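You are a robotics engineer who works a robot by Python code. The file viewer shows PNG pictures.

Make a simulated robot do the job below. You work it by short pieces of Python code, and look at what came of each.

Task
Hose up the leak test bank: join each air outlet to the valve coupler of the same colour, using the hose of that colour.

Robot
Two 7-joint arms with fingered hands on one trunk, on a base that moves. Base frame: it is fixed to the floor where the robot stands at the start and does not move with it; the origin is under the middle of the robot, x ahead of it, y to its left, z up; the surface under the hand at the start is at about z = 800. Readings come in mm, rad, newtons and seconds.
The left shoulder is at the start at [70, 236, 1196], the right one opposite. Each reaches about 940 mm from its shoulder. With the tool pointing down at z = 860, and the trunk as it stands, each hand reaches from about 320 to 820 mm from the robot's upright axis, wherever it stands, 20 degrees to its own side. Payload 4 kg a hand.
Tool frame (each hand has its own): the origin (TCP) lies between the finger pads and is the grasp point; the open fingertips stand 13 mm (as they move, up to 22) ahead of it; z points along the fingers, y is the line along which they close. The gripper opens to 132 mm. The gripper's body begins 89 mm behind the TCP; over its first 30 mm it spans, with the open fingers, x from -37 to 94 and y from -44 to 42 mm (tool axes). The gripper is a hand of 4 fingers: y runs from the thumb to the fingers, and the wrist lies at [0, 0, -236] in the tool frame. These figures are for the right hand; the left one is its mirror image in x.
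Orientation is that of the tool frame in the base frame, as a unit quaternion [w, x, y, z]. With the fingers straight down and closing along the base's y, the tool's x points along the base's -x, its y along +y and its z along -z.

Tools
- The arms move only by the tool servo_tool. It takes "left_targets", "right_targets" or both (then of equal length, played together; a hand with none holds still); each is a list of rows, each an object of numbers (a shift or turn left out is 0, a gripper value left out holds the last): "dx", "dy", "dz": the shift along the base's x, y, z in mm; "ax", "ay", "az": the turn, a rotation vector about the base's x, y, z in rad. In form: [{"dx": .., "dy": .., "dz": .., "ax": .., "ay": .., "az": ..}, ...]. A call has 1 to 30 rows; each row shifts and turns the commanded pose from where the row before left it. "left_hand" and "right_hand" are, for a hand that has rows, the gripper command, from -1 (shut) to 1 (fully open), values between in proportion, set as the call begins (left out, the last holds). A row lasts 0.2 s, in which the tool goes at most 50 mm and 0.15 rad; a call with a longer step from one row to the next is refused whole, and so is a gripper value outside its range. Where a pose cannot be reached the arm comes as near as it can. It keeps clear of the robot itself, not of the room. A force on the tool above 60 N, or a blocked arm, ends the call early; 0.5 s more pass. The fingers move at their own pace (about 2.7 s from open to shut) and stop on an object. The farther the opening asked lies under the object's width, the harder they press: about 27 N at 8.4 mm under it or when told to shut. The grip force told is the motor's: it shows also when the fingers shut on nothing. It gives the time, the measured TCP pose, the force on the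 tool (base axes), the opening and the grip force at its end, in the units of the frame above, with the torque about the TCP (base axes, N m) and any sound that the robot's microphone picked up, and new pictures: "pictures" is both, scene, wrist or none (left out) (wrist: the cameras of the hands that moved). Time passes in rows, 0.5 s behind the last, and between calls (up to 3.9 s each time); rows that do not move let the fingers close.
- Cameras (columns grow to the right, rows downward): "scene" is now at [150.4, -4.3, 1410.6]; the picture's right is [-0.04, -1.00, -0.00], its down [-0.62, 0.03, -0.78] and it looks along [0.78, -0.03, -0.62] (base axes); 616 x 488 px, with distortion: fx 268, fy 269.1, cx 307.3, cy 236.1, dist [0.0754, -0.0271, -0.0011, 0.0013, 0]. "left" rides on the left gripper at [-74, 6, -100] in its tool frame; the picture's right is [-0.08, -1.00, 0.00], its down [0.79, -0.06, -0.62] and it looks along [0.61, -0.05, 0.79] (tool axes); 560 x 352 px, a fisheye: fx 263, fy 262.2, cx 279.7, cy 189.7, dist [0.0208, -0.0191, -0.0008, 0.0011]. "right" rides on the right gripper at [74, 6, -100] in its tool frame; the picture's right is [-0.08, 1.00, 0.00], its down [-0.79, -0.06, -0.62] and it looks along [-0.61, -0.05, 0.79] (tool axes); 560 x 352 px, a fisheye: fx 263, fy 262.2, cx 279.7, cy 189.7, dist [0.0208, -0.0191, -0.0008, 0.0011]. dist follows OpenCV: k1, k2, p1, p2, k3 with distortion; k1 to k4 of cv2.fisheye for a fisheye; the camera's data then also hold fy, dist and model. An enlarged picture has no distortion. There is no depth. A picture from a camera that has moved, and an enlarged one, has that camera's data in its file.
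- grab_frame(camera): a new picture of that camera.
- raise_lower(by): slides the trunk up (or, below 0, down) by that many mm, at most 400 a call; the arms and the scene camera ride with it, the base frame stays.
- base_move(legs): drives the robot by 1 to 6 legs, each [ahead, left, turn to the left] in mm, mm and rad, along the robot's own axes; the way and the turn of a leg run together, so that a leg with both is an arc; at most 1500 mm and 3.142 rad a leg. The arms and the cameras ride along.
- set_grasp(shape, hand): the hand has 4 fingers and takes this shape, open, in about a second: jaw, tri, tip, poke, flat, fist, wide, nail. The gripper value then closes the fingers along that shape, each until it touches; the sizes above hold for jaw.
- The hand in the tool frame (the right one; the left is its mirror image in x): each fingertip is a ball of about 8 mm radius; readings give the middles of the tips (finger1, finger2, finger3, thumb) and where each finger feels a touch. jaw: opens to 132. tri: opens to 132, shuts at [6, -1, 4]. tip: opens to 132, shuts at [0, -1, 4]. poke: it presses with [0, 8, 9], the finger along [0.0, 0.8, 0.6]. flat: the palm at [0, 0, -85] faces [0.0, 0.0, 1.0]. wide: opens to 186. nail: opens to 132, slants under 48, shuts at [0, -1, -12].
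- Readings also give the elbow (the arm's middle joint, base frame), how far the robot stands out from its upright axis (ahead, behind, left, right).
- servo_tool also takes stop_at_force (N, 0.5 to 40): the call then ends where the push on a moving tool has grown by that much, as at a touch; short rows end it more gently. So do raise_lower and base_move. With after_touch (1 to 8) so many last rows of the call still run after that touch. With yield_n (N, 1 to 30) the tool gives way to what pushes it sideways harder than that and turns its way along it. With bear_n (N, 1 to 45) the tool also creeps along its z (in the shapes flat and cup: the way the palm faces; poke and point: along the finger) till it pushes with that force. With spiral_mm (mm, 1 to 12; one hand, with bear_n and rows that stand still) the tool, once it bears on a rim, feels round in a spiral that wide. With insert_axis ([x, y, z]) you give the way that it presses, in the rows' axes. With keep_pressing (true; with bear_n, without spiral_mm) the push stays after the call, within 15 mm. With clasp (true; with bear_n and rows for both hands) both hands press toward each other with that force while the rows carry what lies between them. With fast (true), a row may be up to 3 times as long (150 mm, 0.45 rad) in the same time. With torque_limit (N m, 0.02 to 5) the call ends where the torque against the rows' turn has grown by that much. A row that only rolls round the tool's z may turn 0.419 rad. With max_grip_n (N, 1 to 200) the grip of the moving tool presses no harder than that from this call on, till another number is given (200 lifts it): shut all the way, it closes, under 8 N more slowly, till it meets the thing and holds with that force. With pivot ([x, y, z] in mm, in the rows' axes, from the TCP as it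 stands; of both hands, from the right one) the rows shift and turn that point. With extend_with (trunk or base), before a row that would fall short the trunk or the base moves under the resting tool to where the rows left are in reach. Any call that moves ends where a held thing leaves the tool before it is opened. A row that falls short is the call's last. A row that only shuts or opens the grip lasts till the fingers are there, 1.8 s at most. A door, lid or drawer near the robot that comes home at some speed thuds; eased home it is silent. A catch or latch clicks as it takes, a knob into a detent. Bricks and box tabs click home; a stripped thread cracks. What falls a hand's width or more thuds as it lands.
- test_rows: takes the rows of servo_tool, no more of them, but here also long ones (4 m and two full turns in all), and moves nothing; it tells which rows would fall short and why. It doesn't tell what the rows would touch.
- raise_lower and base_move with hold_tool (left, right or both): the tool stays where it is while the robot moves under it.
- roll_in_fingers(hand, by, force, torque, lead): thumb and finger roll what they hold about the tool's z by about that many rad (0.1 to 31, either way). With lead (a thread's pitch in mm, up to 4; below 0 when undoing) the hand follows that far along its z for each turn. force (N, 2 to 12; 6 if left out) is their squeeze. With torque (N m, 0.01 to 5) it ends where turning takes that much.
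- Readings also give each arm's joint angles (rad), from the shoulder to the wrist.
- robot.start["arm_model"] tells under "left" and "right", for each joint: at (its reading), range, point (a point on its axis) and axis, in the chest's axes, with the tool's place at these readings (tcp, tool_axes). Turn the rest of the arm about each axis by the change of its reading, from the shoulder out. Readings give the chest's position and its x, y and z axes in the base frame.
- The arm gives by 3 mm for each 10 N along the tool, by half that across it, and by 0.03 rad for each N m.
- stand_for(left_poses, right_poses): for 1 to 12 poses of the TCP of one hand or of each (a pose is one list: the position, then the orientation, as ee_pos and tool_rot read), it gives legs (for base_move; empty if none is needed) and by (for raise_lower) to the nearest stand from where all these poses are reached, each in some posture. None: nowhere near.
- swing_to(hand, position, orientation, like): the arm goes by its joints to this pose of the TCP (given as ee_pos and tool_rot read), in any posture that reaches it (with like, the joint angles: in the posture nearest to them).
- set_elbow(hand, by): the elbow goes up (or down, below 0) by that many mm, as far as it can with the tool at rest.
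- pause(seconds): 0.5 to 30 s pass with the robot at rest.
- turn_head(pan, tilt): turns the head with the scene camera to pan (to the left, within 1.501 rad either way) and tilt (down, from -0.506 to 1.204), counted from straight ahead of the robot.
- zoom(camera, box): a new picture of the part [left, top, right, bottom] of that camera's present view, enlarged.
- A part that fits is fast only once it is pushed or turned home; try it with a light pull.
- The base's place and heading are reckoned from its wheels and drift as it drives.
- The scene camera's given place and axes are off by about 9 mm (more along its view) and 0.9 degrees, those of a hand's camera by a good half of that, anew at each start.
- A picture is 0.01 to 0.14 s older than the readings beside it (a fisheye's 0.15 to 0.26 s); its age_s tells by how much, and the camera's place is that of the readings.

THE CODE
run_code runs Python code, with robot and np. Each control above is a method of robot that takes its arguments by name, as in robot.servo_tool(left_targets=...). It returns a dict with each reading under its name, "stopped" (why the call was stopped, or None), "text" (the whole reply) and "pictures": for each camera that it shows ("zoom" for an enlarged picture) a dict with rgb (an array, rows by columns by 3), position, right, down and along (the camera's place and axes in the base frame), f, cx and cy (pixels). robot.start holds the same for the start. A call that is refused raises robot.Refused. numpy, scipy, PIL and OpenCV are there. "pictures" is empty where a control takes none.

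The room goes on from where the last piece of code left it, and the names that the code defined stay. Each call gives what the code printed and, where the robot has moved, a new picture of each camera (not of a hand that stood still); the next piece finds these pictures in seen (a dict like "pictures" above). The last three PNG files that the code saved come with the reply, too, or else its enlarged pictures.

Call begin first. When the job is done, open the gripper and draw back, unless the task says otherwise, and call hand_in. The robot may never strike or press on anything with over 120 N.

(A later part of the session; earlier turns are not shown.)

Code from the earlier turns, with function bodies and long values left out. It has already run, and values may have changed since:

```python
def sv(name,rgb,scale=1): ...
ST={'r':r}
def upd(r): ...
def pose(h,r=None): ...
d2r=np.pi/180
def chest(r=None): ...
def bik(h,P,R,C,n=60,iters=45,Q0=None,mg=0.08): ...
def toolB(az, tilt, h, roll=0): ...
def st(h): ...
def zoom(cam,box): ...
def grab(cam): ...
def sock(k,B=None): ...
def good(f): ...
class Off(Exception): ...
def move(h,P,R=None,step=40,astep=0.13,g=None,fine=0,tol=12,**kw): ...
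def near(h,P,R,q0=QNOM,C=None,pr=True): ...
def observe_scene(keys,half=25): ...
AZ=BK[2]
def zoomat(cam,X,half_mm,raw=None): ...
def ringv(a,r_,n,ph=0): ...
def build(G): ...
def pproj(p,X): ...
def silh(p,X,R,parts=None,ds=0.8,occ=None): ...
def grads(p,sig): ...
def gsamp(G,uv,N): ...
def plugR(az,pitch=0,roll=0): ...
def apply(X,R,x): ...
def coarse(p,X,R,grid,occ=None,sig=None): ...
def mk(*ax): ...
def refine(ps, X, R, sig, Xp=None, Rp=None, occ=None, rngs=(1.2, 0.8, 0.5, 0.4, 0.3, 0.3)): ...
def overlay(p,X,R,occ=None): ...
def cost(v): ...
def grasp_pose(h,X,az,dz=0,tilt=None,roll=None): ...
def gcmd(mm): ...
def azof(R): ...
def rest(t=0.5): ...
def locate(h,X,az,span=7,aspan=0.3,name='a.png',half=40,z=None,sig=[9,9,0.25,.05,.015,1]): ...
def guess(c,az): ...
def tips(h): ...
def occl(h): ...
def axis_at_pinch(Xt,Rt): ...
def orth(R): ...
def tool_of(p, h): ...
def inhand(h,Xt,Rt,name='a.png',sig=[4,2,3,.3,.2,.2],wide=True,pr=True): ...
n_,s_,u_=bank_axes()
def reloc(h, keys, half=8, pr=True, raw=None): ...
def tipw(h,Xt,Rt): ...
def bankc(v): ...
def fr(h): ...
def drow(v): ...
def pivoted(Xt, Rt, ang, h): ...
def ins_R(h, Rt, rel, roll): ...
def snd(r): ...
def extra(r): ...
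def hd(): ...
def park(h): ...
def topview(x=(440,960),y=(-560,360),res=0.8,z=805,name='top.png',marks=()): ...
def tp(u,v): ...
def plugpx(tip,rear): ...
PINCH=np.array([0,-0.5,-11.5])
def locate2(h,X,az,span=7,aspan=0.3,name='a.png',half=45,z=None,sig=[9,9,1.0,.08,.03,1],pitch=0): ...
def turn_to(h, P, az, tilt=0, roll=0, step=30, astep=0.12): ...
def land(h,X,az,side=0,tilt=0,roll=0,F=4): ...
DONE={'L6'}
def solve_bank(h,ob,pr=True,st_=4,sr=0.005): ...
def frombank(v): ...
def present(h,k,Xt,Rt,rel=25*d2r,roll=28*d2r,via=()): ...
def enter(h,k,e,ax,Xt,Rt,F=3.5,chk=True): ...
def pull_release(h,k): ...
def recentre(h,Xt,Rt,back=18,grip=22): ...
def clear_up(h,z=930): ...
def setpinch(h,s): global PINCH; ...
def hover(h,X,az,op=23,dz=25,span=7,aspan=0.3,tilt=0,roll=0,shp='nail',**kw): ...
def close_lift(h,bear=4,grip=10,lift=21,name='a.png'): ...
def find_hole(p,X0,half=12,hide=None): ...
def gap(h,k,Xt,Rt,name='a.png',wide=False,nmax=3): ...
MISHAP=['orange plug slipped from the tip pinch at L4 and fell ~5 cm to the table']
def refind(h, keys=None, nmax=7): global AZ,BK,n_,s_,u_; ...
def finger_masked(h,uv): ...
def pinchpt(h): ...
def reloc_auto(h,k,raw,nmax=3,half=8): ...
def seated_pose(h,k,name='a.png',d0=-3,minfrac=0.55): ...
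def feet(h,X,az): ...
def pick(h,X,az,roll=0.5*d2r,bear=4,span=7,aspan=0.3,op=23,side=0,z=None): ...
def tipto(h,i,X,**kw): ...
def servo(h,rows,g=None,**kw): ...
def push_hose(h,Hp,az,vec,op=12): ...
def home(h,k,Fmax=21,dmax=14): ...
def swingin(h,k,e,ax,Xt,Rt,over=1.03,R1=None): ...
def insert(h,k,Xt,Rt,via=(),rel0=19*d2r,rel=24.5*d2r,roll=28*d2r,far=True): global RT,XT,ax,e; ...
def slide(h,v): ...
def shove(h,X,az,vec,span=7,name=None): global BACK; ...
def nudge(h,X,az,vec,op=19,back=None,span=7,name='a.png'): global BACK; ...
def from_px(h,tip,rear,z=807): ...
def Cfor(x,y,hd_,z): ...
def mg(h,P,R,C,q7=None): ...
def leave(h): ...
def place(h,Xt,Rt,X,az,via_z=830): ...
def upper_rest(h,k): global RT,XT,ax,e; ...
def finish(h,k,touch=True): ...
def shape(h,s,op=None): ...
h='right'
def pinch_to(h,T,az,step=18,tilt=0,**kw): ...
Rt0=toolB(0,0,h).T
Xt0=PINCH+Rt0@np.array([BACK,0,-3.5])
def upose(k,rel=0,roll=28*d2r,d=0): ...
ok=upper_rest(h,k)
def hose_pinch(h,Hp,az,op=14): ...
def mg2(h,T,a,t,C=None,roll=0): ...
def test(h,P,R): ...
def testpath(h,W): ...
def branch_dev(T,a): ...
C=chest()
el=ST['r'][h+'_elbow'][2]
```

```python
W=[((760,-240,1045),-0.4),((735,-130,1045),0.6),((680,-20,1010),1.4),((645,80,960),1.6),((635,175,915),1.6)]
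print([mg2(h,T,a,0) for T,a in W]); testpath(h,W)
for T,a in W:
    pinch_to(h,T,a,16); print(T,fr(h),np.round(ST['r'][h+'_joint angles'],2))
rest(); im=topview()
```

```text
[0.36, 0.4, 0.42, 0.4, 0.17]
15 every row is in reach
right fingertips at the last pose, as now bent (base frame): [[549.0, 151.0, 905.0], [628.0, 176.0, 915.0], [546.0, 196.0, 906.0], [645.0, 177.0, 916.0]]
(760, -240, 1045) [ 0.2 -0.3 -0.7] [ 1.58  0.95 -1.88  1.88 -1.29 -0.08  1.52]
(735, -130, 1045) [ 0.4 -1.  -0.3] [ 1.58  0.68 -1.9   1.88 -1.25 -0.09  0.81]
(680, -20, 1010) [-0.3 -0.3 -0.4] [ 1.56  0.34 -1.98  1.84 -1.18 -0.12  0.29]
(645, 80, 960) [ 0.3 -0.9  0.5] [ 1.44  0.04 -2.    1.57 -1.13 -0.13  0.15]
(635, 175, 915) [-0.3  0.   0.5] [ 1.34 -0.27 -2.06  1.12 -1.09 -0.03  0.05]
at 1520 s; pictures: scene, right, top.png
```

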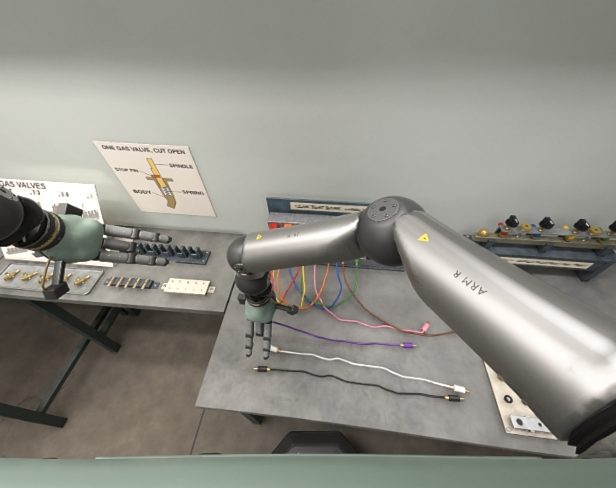

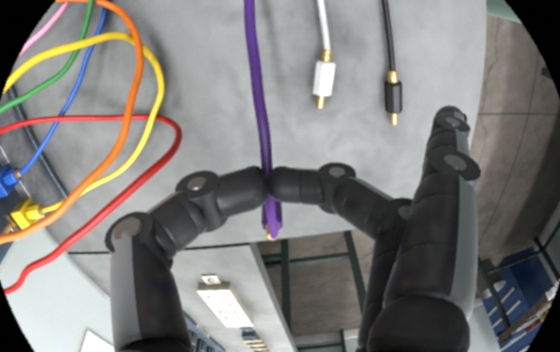

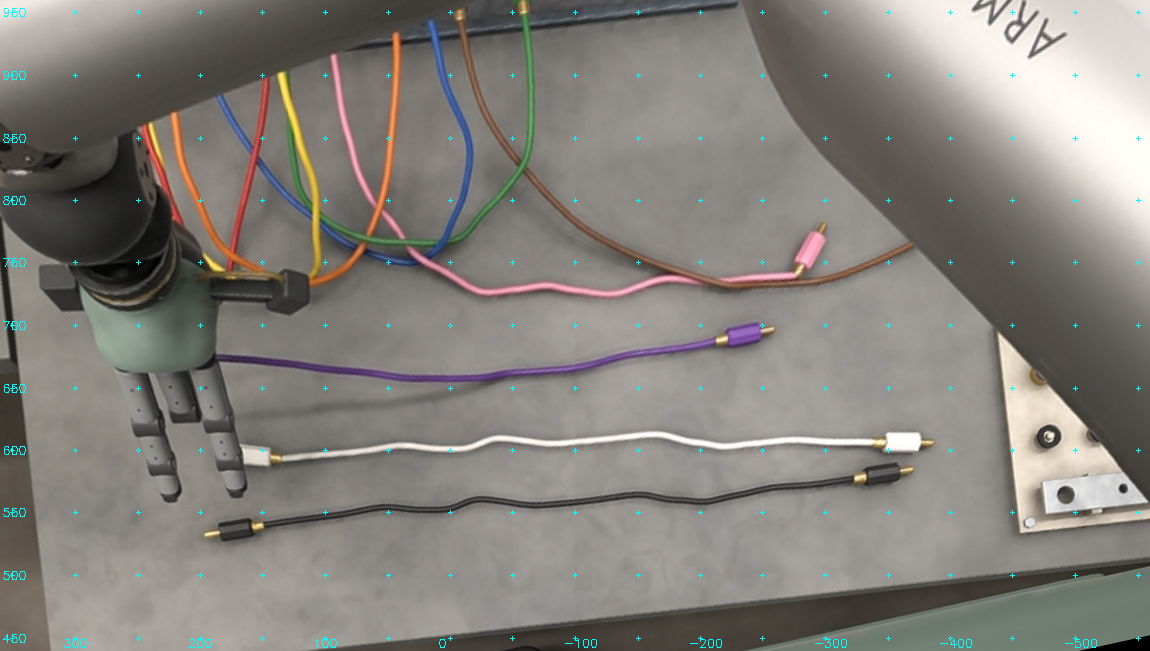

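```python
W=[((650,175,862),1.6),((652,165,850),1.6),((654,145,836),1.6)]
print([mg2(h,T,a,0) for T,a in W])
for T,a in W:
    pinch_to(h,T,a,8); print(T,fr(h))
servo(h,[{}]*3,g=gcmd(20)); servo(h,[dict(dz=15)]*3+[{}])
pinch_to(h,(640,60,960),1.2,30); rest()
im=topview()
```

```text
[0.14, 0.18, 0.23]
(650, 175, 862) [ 0.  -0.7  0.3]
(652, 165, 850) [-0.1  0.3  0. ]
(654, 145, 836) [0.2 0.4 0.3]
at 1530 s; pictures: scene, right, top.png
```

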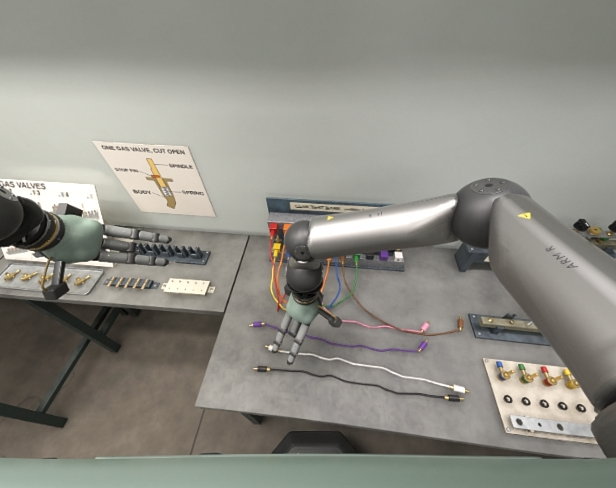

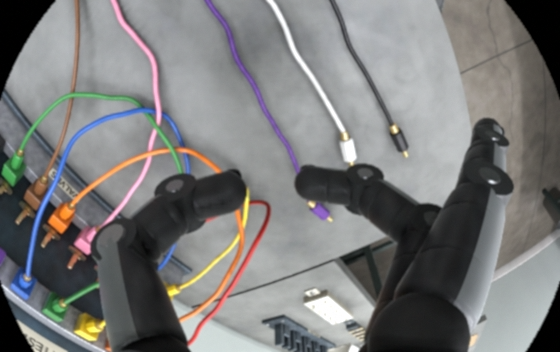

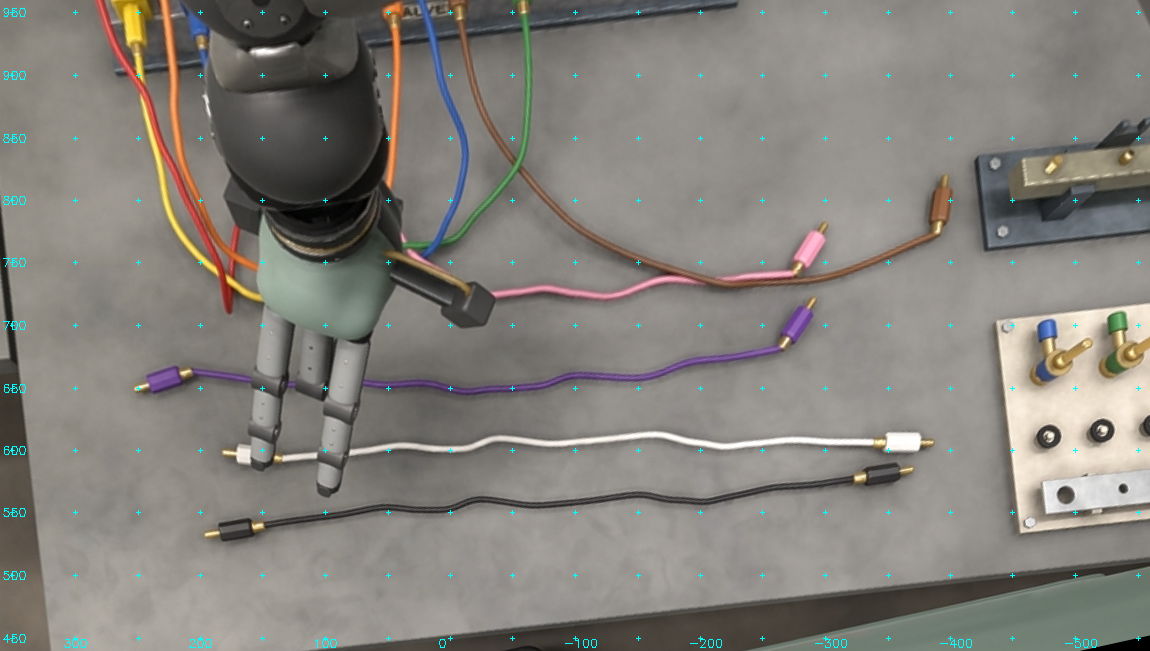

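```python
X,az=plugpx((204,534),(262,525)); print(X,az,feet(h,X,az))
Xb,azb=X,az
Rl=pivoted(Xt0,Rt0,0,h)[1]
def lpose(k,d=0,rel=24.5*d2r):
    Ri,df=ins_R(h,Rt0,rel,28*d2r); return sock(k)-n_*(d+19)-Ri@PINCH,Ri
for hd_ in (0.217,0.4):
  for z in (1300,1350,1430):
    Cc=Cfor(229.4,-46.3,hd_,z)
    print(hd_,z,'pick',round(mg(h,*grasp_pose(h,X,az,0,0,0),Cc),2),round(mg(h,*grasp_pose(h,X,az,70,0,0),Cc),2),'L',[round(float(mg(h,*lpose(k,d),Cc)),2) for k in ('L7','L9') for d in (0,80)],'U',[round(float(mg(h,*upose(k,d=d),Cc)),2) for k in ('U5','U9') for d in (0,80)])
```

```text
[534.729 184.371 807.4  ] 1.7247409912532474 [array([433., 173.]), array([440., 127.])]
0.217 1300 pick 0.17 0.16 L [0.86, 0.77, 0.9, 0.81] U [0.59, 0.62, 0.49, 0.52]
0.217 1350 pick 0.17 0.16 L [0.95, 0.88, 0.96, 0.91] U [0.6, 0.65, 0.47, 0.56]
0.217 1430 pick 0.22 0.18 L [1.03, 1.08, 0.98, 1.09] U [0.64, 0.68, 0.58, 0.63]
0.4 1300 pick 0.31 0.31 L [0.91, 0.63, 0.95, 0.68] U [0.59, 0.61, 0.48, 0.48]
0.4 1350 pick 0.32 0.32 L [1.02, 0.73, 1.04, 0.79] U [0.64, 0.66, 0.54, 0.52]
0.4 1430 pick 0.34 0.33 L [1.11, 0.95, 1.13, 1.01] U [0.7, 0.7, 0.63, 0.68]
at 1530 s; pictures: none, as the robot has not moved
```

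```python
P,R=grasp_pose(h,X,az,25,0,0); print(test(h,P,R)[:200])
X,az,inf=hover(h,X,az,span=8); print(feet(h,X,az)); st(h)
```

```text
every row is in reach
right fingertips at the last pose, as now bent (base frame): [[437.0, 127.0, 835.0], [518.0, 163.0, 834.0], [430.0, 173.0, 835.0], [555.0, 169.0, 835.0]]
plug [535.5 181.8 806.2] az 1.738 pitch 0.041 {'rms': 0.062, 'frac': 0.96, 'n': 227} moved [ 0.7 -2.6 -1.2]
[array([434., 169.]), array([442., 123.])]
right [536.9, 165.2, 823.9] F [0.3, 0.7, -0.2] T [0.04, -0.03, 0.0] open 22.3 grip 0.1 q [1.065, -0.288, -2.03, 1.122, -1.086, -0.311, -0.061] el [592.4, -82.1, 1268.1]
at 1534 s; pictures: scene, right, a.png
```

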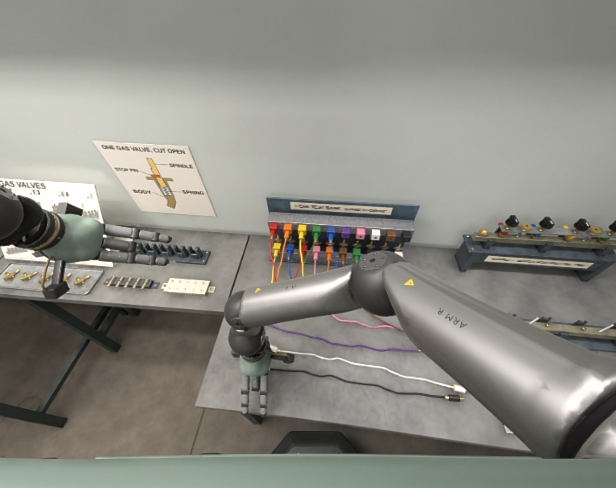

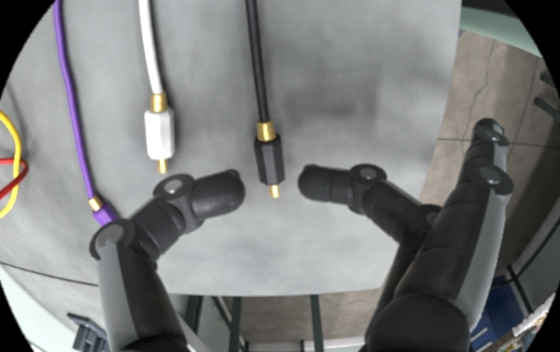

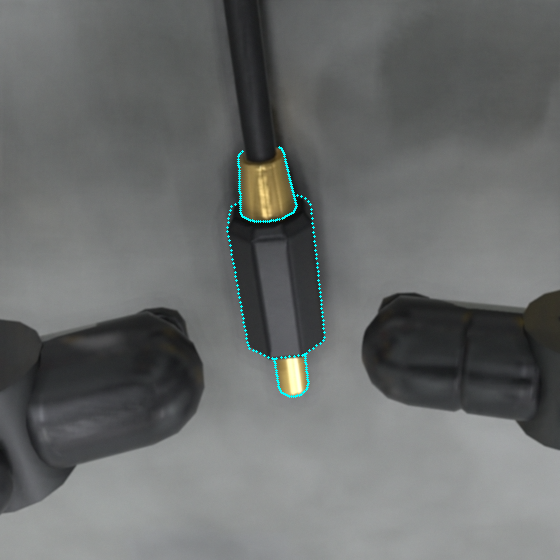

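```python
land(h,X,az,roll=0.5*d2r); Xt,Rt,inf=close_lift(h,name='b.png'); print(fr(h))
```

```text
landed: tips z [809.8 807.6 809.3 809.4] [None, [0.4, 16.6, -3.2], None, [0.0, -20.4, -3.4]]
closed 11.4 5.0 tips z [806.4 808.4 806.3 809.3]
lifted 9.2 10.4
in hand tip [-32.7  -0.7 -11. ] axis [-0.998  0.002 -0.066] pinch [-19.3   0.7   2.7] {'rms': 0.077, 'frac': 0.95, 'n': 184} | world az 1.737 pitch 0.067
[ 0.6 -0.2  0.1]
at 1542 s; pictures: scene, right, b.png
```

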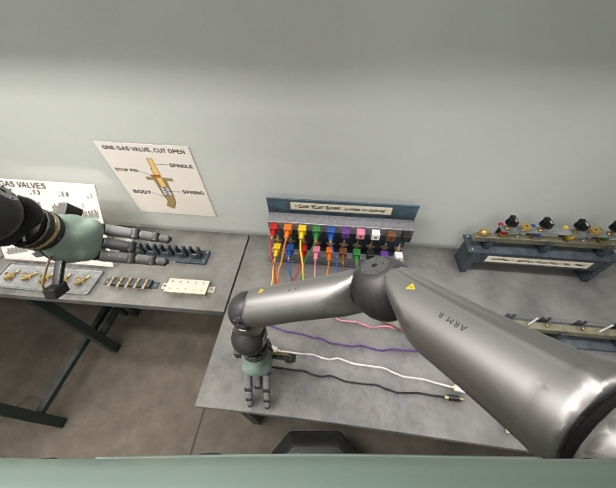

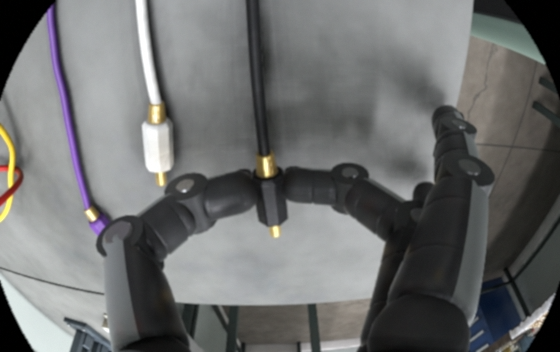

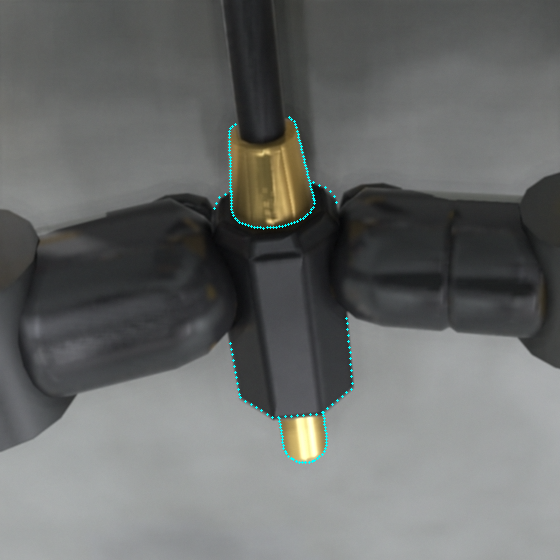

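```python
W=[((540,170,900),1.7),((560,175,1000),1.55),((660,110,1000),1.0),((740,-10,990),0.5),((770,-90,950),0.15)]
print([mg2(h,T,a,0) for T,a in W]); testpath(h,W)
for T,a in W:
    pinch_to(h,T,a,18); print(T,fr(h),np.round(ST['r'][h+'_joint angles'],2))
rest(); im=topview()
```

```text
[0.17, 0.16, 0.35, 0.43, 0.44]
9 every row is in reach
right fingertips at the last pose, as now bent (base frame): [[735.0, -9.0, 937.0], [768.0, -77.0, 950.0], [781.0, -4.0, 937.0], [772.0, -104.0, 952.0]]
(540, 170, 900) [-0.2  0.4  0.6] [ 1.14 -0.25 -1.88  1.27 -1.25 -0.34  0.05]
(560, 175, 1000) [ 0.8 -0.6 -0.1] [ 1.41 -0.23 -1.85  1.47 -1.31 -0.14  0.37]
(660, 110, 1000) [-0.8 -0.1 -1. ] [ 1.46 -0.   -1.88  1.49 -1.25 -0.08  0.72]
(740, -10, 990) [-0.2  0.4  0. ] [ 1.45  0.32 -1.88  1.56 -1.22 -0.12  0.95]
(770, -90, 950) [ 0.4  0.2 -0.8] [ 1.37  0.5  -1.86  1.53 -1.18 -0.16  1.1 ]
at 1552 s; pictures: scene, right, top.png
```

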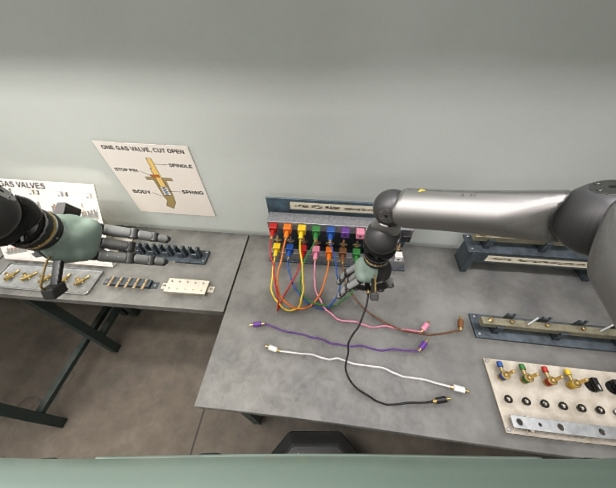

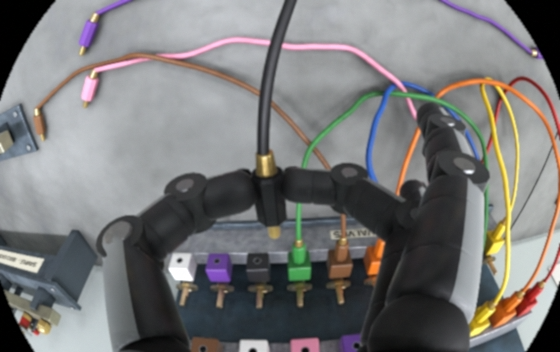

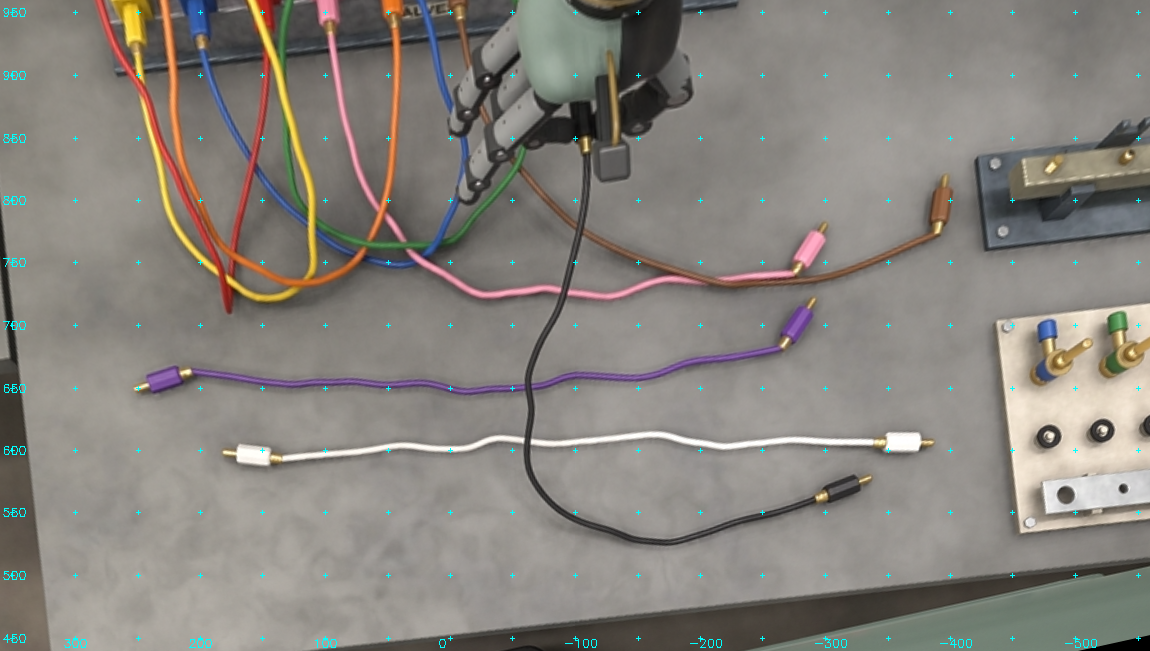

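```python
k='L7'
e,ax,XT,RT,inf=present(h,k,Xt,Rt,rel=19*d2r,roll=28*d2r); st(h); print(ST['r'].get(h+'_touch'))
```

```text
in hand tip [-33.2  -1.2 -11.4] axis [-0.994  0.    -0.109] pinch [-19.7   1.2   3.7] {'rms': 0.075, 'frac': 0.94, 'n': 183} | world az -0.107 pitch 0.379
F [-0.1 -0.4  0.9]
tip-hole [-6.4 -0.9 -1. ] axis [ 0.91 -0.19  0.36] pinch [-19.6   1.2   3.4] fit 0.9 holes L7 L8 [ 0.7  0.8 -0.9]
right [913.1, -94.8, 841.5] F [-0.1, -0.4, 0.9] T [0.0, -0.01, 0.02] open 8.4 grip 9.8 q [1.079, 0.583, -1.843, 1.049, -0.353, 0.096, 0.675] el [644.2, -370.5, 1287.3]
[None, [0.0, 6.0, -10.7], None, [-0.3, -7.6, -12.9]]
at 1558 s; pictures: scene, right, a.png
```

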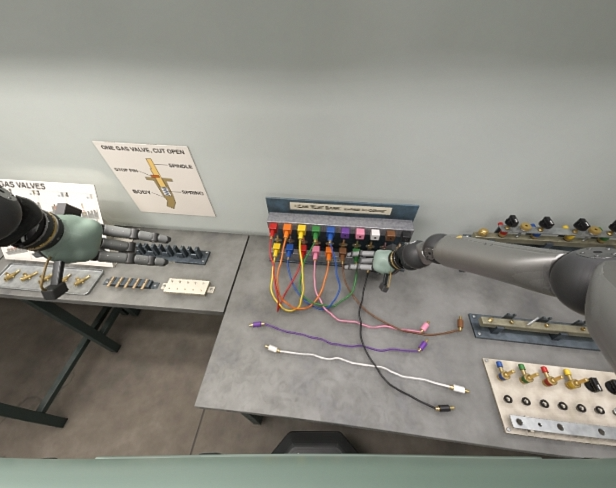

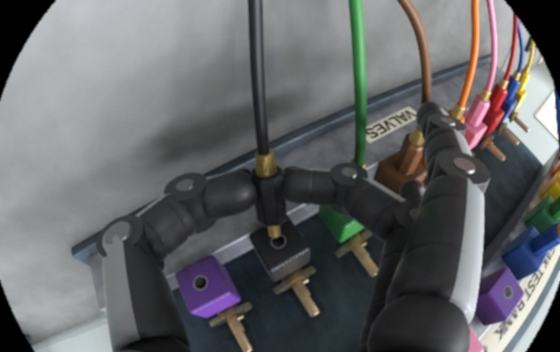

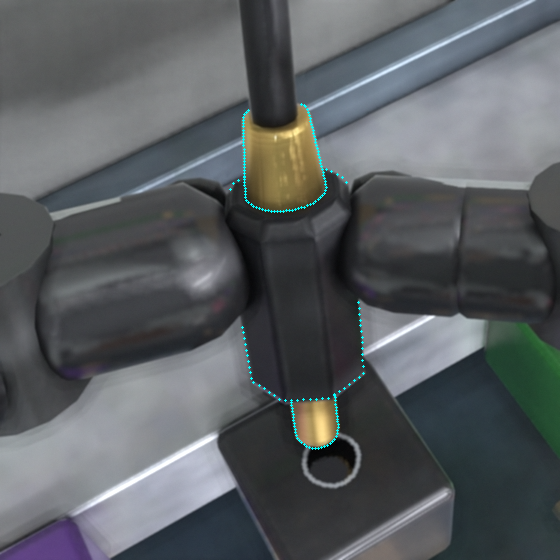

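```python
e,ax,XT,RT,inf=enter(h,k,e,ax,XT,RT)
```

```text
tip-hole [-7.  -1.3  0.1] axis [ 0.91 -0.19  0.37] pinch [-19.6   1.2   3.5] fit 0.88 holes L7 L8 [ 0.2 -0.6  0.6]
advanced [10.6  0.  -0.7] F [-1.7  1.  -0.1] stopped
tip-hole [4.4 1.1 1.3] axis [ 0.89 -0.2   0.41] pinch [-19.5   1.1   3.5] fit 0.92 holes  [0. 0. 0.]
at 1562 s; pictures: scene, right, a.png
```

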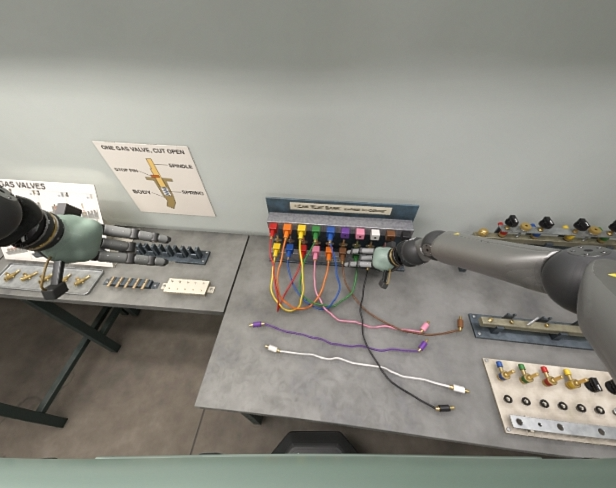

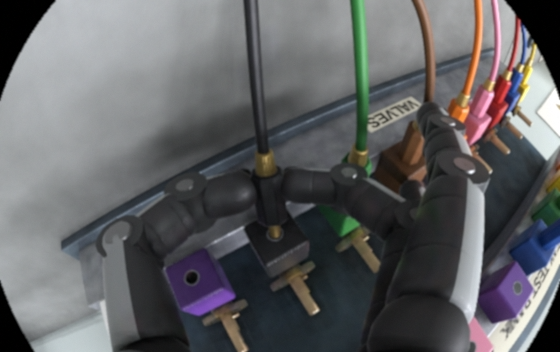

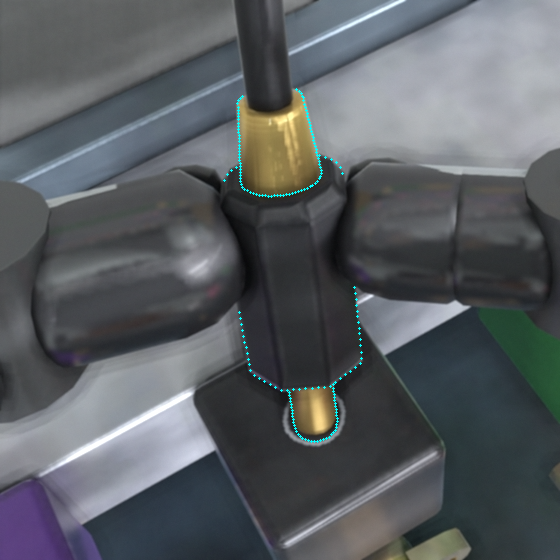

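```python
swingin(h,k,np.array([e[0],0.3*e[1],0.3*e[2]]),ax,XT,RT,R1=ins_R(h,RT,24.5*d2r,28*d2r)[0])
ok=finish(h,k); print(ok,DONE)
```

```text
swung [ 1.3 -7.7 16. ] [ 0.1  0.3 -1.6] [-0.2  1.7 -1.6] 8.3
shoulder-face [-7.  -0.3  0.6] axis [ 0.99  0.04 -0.09] fit 0.97 pinch [-20.3  -1.3   3.1]
shoulder-face [-7.9 -1.5 -0.1] axis [ 0.99  0.1  -0.06] fit 0.37 pinch [-18.4   3.1   2.6]
Traceback (most recent call last):
  File "code180", line 2, in <module>
    ok=finish(h,k); print(ok,DONE)
  File "code113", line 17, in finish
    r=servo(h,[{}]*3,g=gcmd(19)); X2,R2,Xt,Rt=seated_pose(h,k,d0=-7,name='b.png')
                                              ~~~~~~~~~~~^^^^^^^^^^^^^^^^^^^^^^^^
  File "code77", line 19, in seated_pose
    if inf['frac']<minfrac: raise Off('poor fit')
                            ^^^^^^^^^^^^^^^^^^^^^
Off: poor fit
at 1569 s; pictures: scene, right, b.png
```

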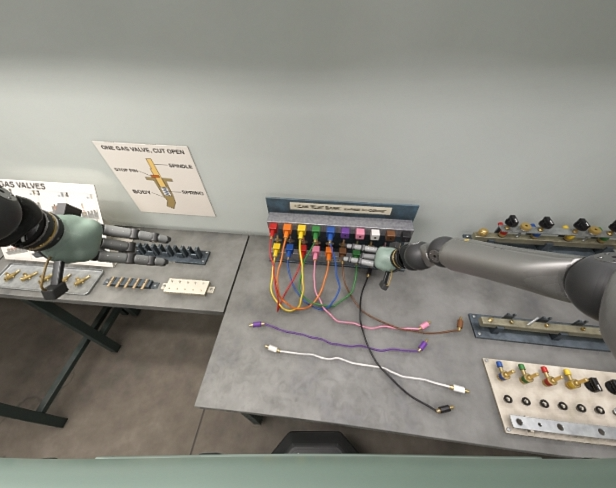

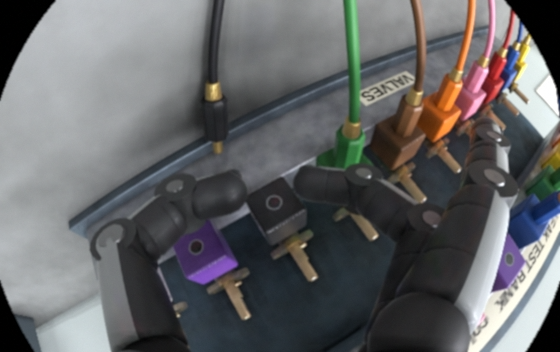

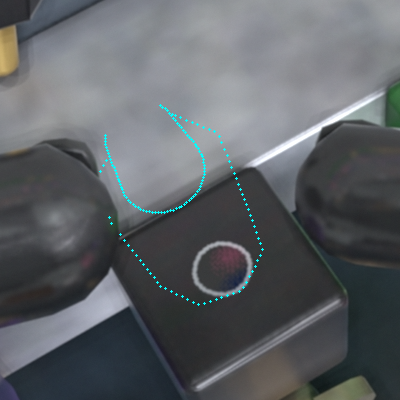

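```python
MISHAP.append('black plug slid out of L7 when I opened to regrip, fell ~5 cm onto the table')
P,R=pose(h); move(h,P-R[:,2]*25-n_*15,step=10); clear_up(h); move(h,[790,-110,950],toolB(AZ,10*d2r,h),step=25); rest()
p=grab(h); sv('a.png',p['rgb'],2); im=topview()
```

```text
at 1574 s; pictures: scene, right, a.png, top.png
```

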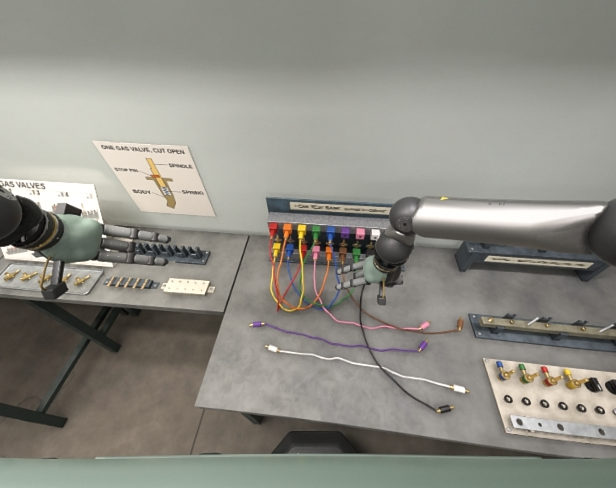

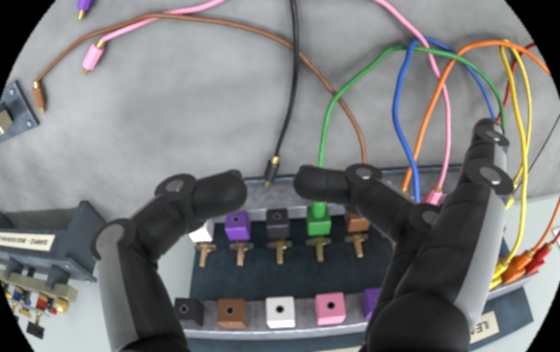

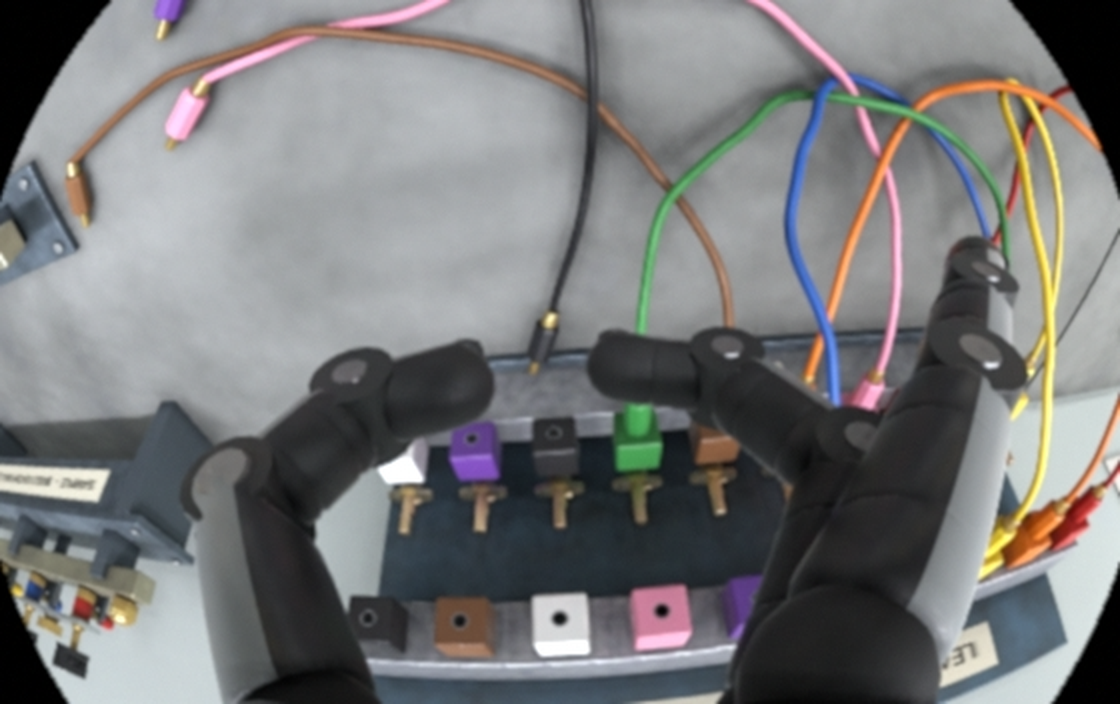

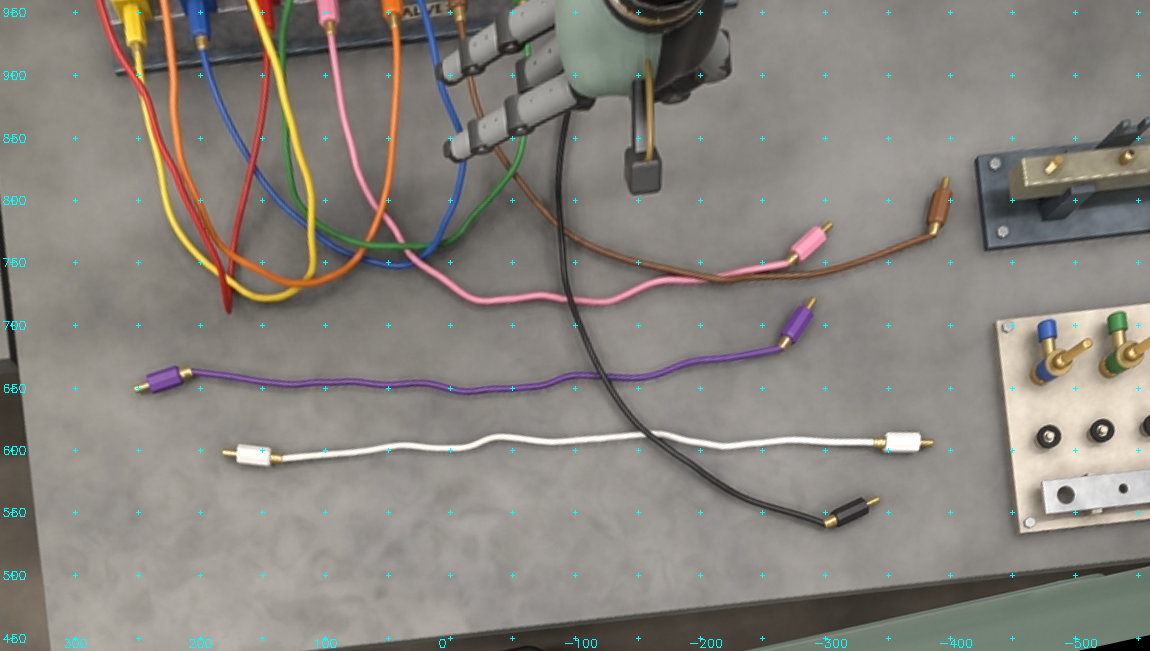

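```python
def finish(h,k,touch=True,grip=22):
    if touch: servo(h,[drow(frombank([0.8,0,0]))]*7,stop_at_force=3)
    X2,R2,Xt,Rt=seated_pose(h,k,d0=-7,name='a.png')
    if not -9.0<ST['sf'][0]<1.5: raise Off('plug not deep enough')
    a=bankc(R2[:,0]); c=frombank([0,a[1],a[2]])*20
    if np.linalg.norm(c)>0.6: servo(h,[drow(c),{}])
    off=axis_at_pinch(Xt,Rt)[1]
    if np.hypot(off[1],off[2])>4.5 or off[0]>-13: raise Off('pinch far off the axis')
    r=servo(h,[{}]*4,g=-1,max_grip_n=25 if np.hypot(off[1],off[2])<3.0 else 19)
    ok=home(h,k)
    if ok: pull_release(h,k)
    else: seated_pose(h,k)
    return ok
X,az=plugpx((878,499),(825,523)); print(X,az,feet(h,X,az),mg(h,*grasp_pose(h,X,az,0,0,0),chest()),mg(h,*grasp_pose(h,X,az,80,0,0),chest()))
move(h,[680,-230,930],toolB(-0.5,0,h),step=35)
X,az,inf=hover(h,X,az,span=8); print(feet(h,X,az)); st(h)
```

```text
[ 555.696 -331.129  807.4  ] -1.1455913078152784 [array([ 650., -293.]), array([ 631., -251.])] 0.6180401438475547 0.37724320777033427
plug [ 557.6 -329.2  805.8] az -1.132 pitch 0.032 {'rms': 0.064, 'frac': 0.91, 'n': 219} moved [ 1.9  2.  -1.6]
[array([ 652., -289.]), array([ 632., -248.])]
right [548.5, -314.9, 823.8] F [0.0, 0.3, 0.2] T [-0.01, 0.0, -0.04] open 22.3 grip 0.0 q [0.869, 1.168, -1.934, 1.995, -0.653, -0.607, 1.939] el [530.0, -541.7, 1324.9]
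at 1580 s; pictures: scene, right, a.png
```

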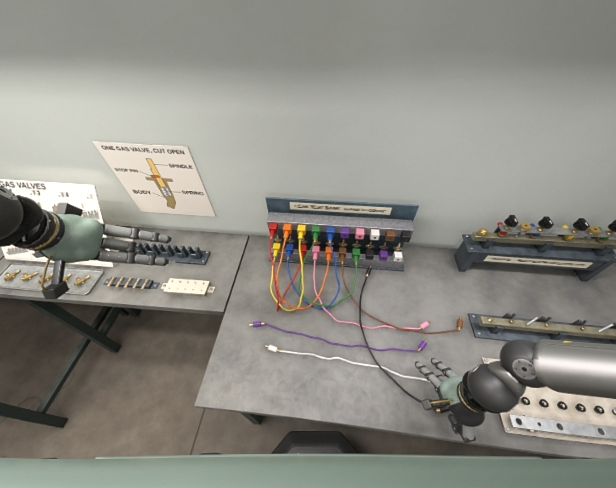

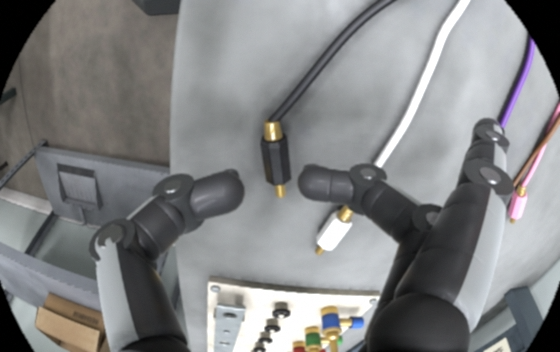

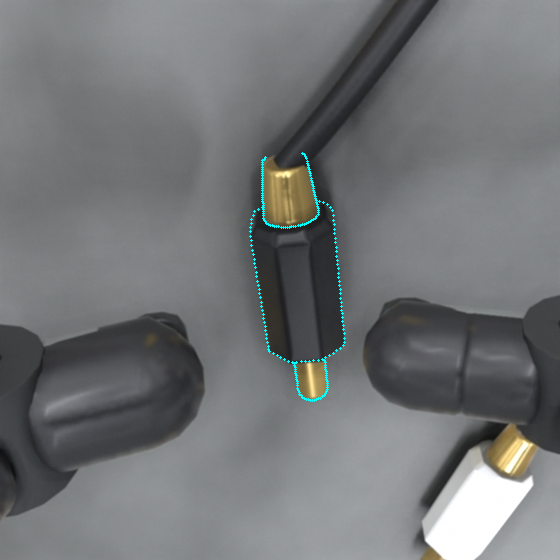

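```python
land(h,X,az,roll=0.5*d2r); Xt,Rt,inf=close_lift(h,name='b.png')
W=[((545,-330,900),-1.3),((520,-420,930),-1.6),((490,-475,945),-1.7)]
print([mg2(h,T,a,0) for T,a in W])
for T,a in W:
    pinch_to(h,T,a,14); print(T,fr(h),np.round(ST['r'][h+'_joint angles'],2))
rest(); im=topview()
```

```text
landed: tips z [810.4 808.3 810.7 810.4] [None, [3.7, 14.8, -3.1], None, [-0.2, -20.9, -3.2]]
closed 10.5 5.3 tips z [806.5 809.2 805.9 809.9]
lifted 8.8 10.2
in hand tip [-34.5  -0.6  -9.7] axis [-1.     0.015 -0.017] pinch [-21.2   1.1   2.4] {'rms': 0.065, 'frac': 0.93, 'n': 173} | world az -1.122 pitch 0.019
[0.34, 0.3, 0.31]
(545, -330, 900) [-0.4 -0.3 -0.3] [ 0.91  1.33 -1.84  2.18 -0.82 -0.61  2.15]
(520, -420, 930) [0.1 0.4 0.4] [ 0.86  1.64 -1.83  2.21 -0.7  -0.47  2.16]
(490, -475, 945) [-0.5 -0.5  0.3] [ 0.85  1.83 -1.89  2.22 -0.59 -0.39  2.07]
at 1596 s; pictures: scene, right, b.png, top.png
```

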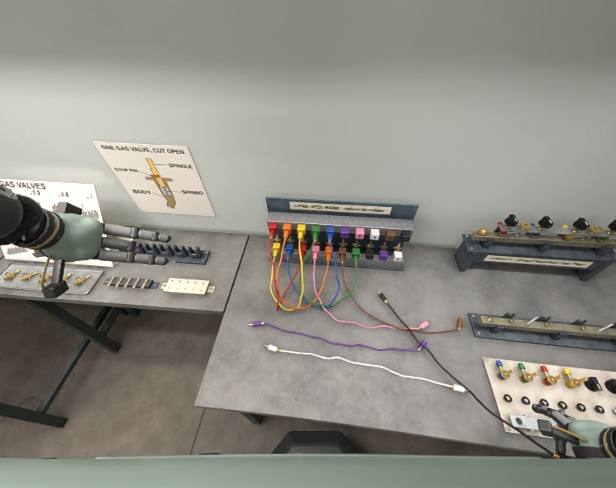

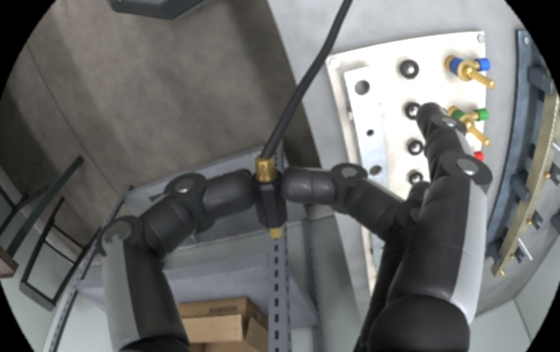

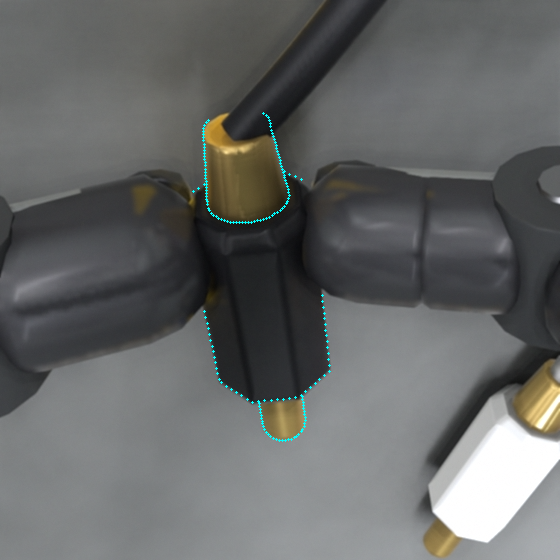

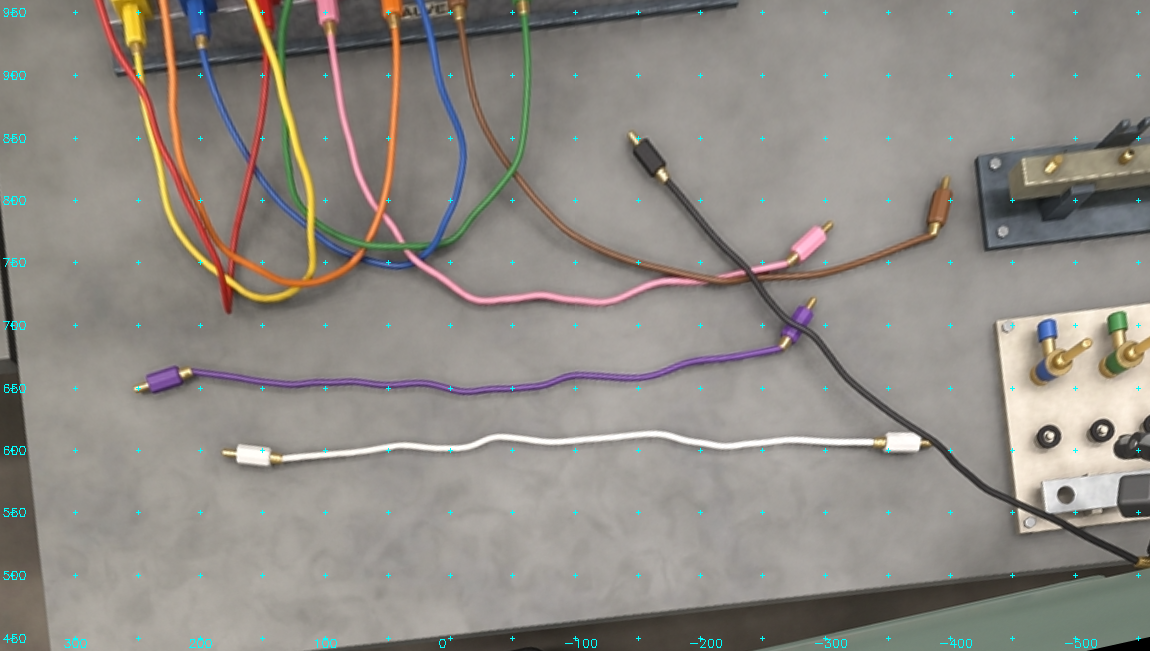

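```python
W=[((475,-492,950),-1.7),((520,-420,945),-1.6),((590,-320,985),-1.2),((630,-190,1050),-0.2),((600,-20,1050),0.9),((555,110,990),1.7),((540,165,900),1.85)]
print([mg2(h,T,a,0) for T,a in W])
for T,a in W:
    pinch_to(h,T,a,18); q=np.round(ST['r'][h+'_joint angles'],2); print(T,fr(h),q)
    if q[0]<0.3: break
rest(); im=topview()
```

```text
[0.31, 0.26, 0.22, 0.22, 0.4, 0.28, 0.16]
(475, -492, 950) [ 0.7 -0.5 -0.4] [ 0.84  1.88 -1.9   2.21 -0.55 -0.34  2.01]
(520, -420, 945) [ 0.6  0.5 -0.3] [ 0.87  1.68 -1.78  2.26 -0.76 -0.46  2.19]
(590, -320, 985) [-0.3 -0.3 -0.6] [ 1.14  1.37 -1.72  2.31 -1.18 -0.44  2.28]
(630, -190, 1050) [ 0.1 -0.5  0.8] [ 1.61  0.88 -1.97  2.3  -1.28 -0.22  1.8 ]
(600, -20, 1050) [-0.2  0.   0.3] [ 1.63  0.32 -1.96  2.1  -1.21 -0.14  1.07]
(555, 110, 990) [0.2 0.4 0. ] [ 1.53 -0.13 -2.04  1.73 -1.11 -0.12  0.36]
(540, 165, 900) [ 0.4 -0.  -0.4] [ 1.25 -0.27 -2.04  1.34 -1.13 -0.22  0.  ]
at 1610 s; pictures: scene, right, top.png
```

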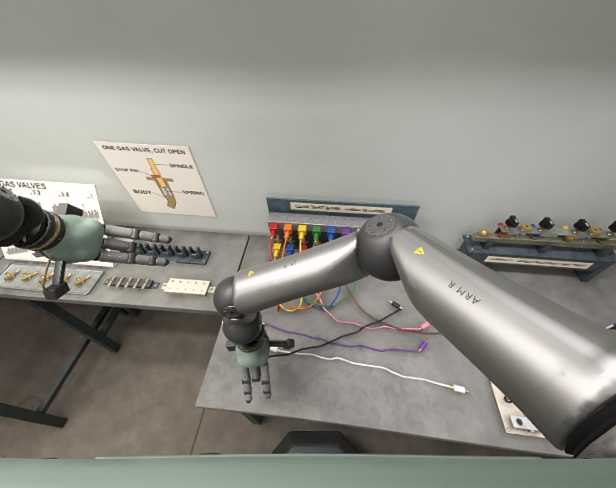

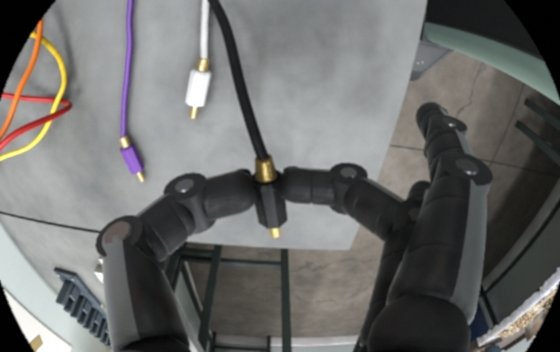

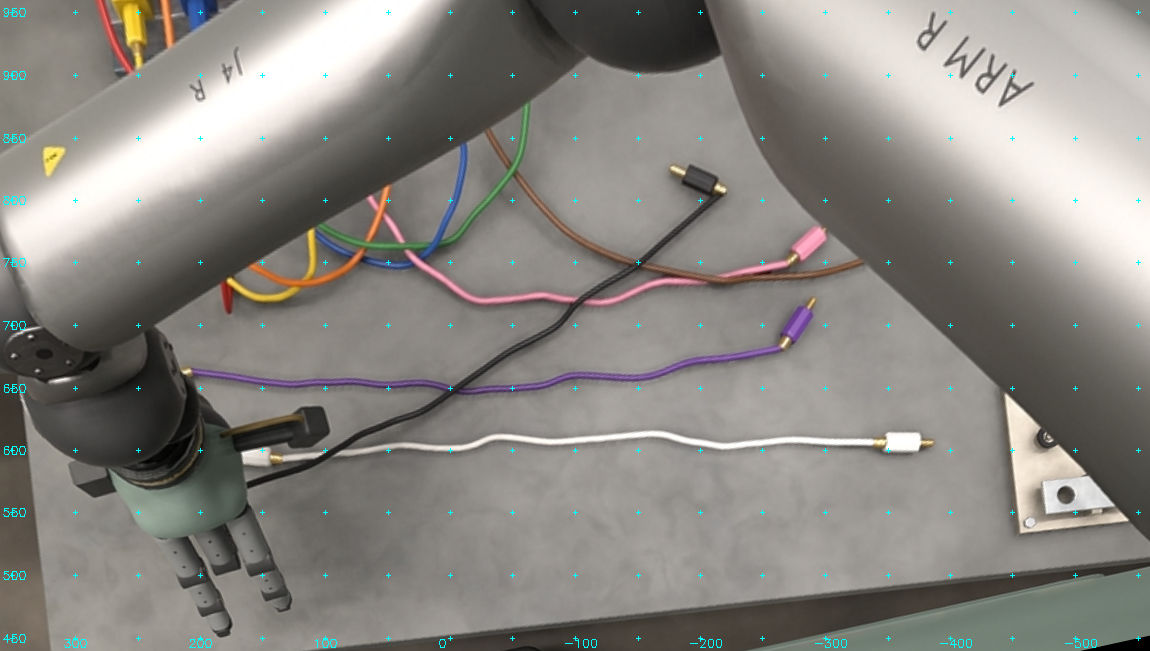

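```python
W=[((535,175,960),1.9),((525,185,1005),2.0)]
print([mg2(h,T,a,0) for T,a in W],[mg2(h,T,2.0,0) for T in [(520,190,810),(500,190,810),(490,170,810)]]); testpath(h,W)
for T,a in W:
    pinch_to(h,T,a,12); print(T,fr(h),np.round(ST['r'][h+'_joint angles'],2))
rest(); im=topview()
```

```text
[0.14, 0.11] [0.1, 0.08, 0.18]
2 every row is in reach
right fingertips at the last pose, as now bent (base frame): [[465.0, 132.0, 990.0], [516.0, 181.0, 1005.0], [441.0, 172.0, 992.0], [540.0, 191.0, 1007.0]]
(535, 175, 960) [ 0.3  0.7 -0.3] [ 1.35 -0.28 -1.94  1.44 -1.24 -0.17  0.06]
(525, 185, 1005) [-0.1 -0.1  0. ] [ 1.43 -0.3  -1.87  1.49 -1.3  -0.12  0.02]
at 1614 s; pictures: scene, right, top.png
```

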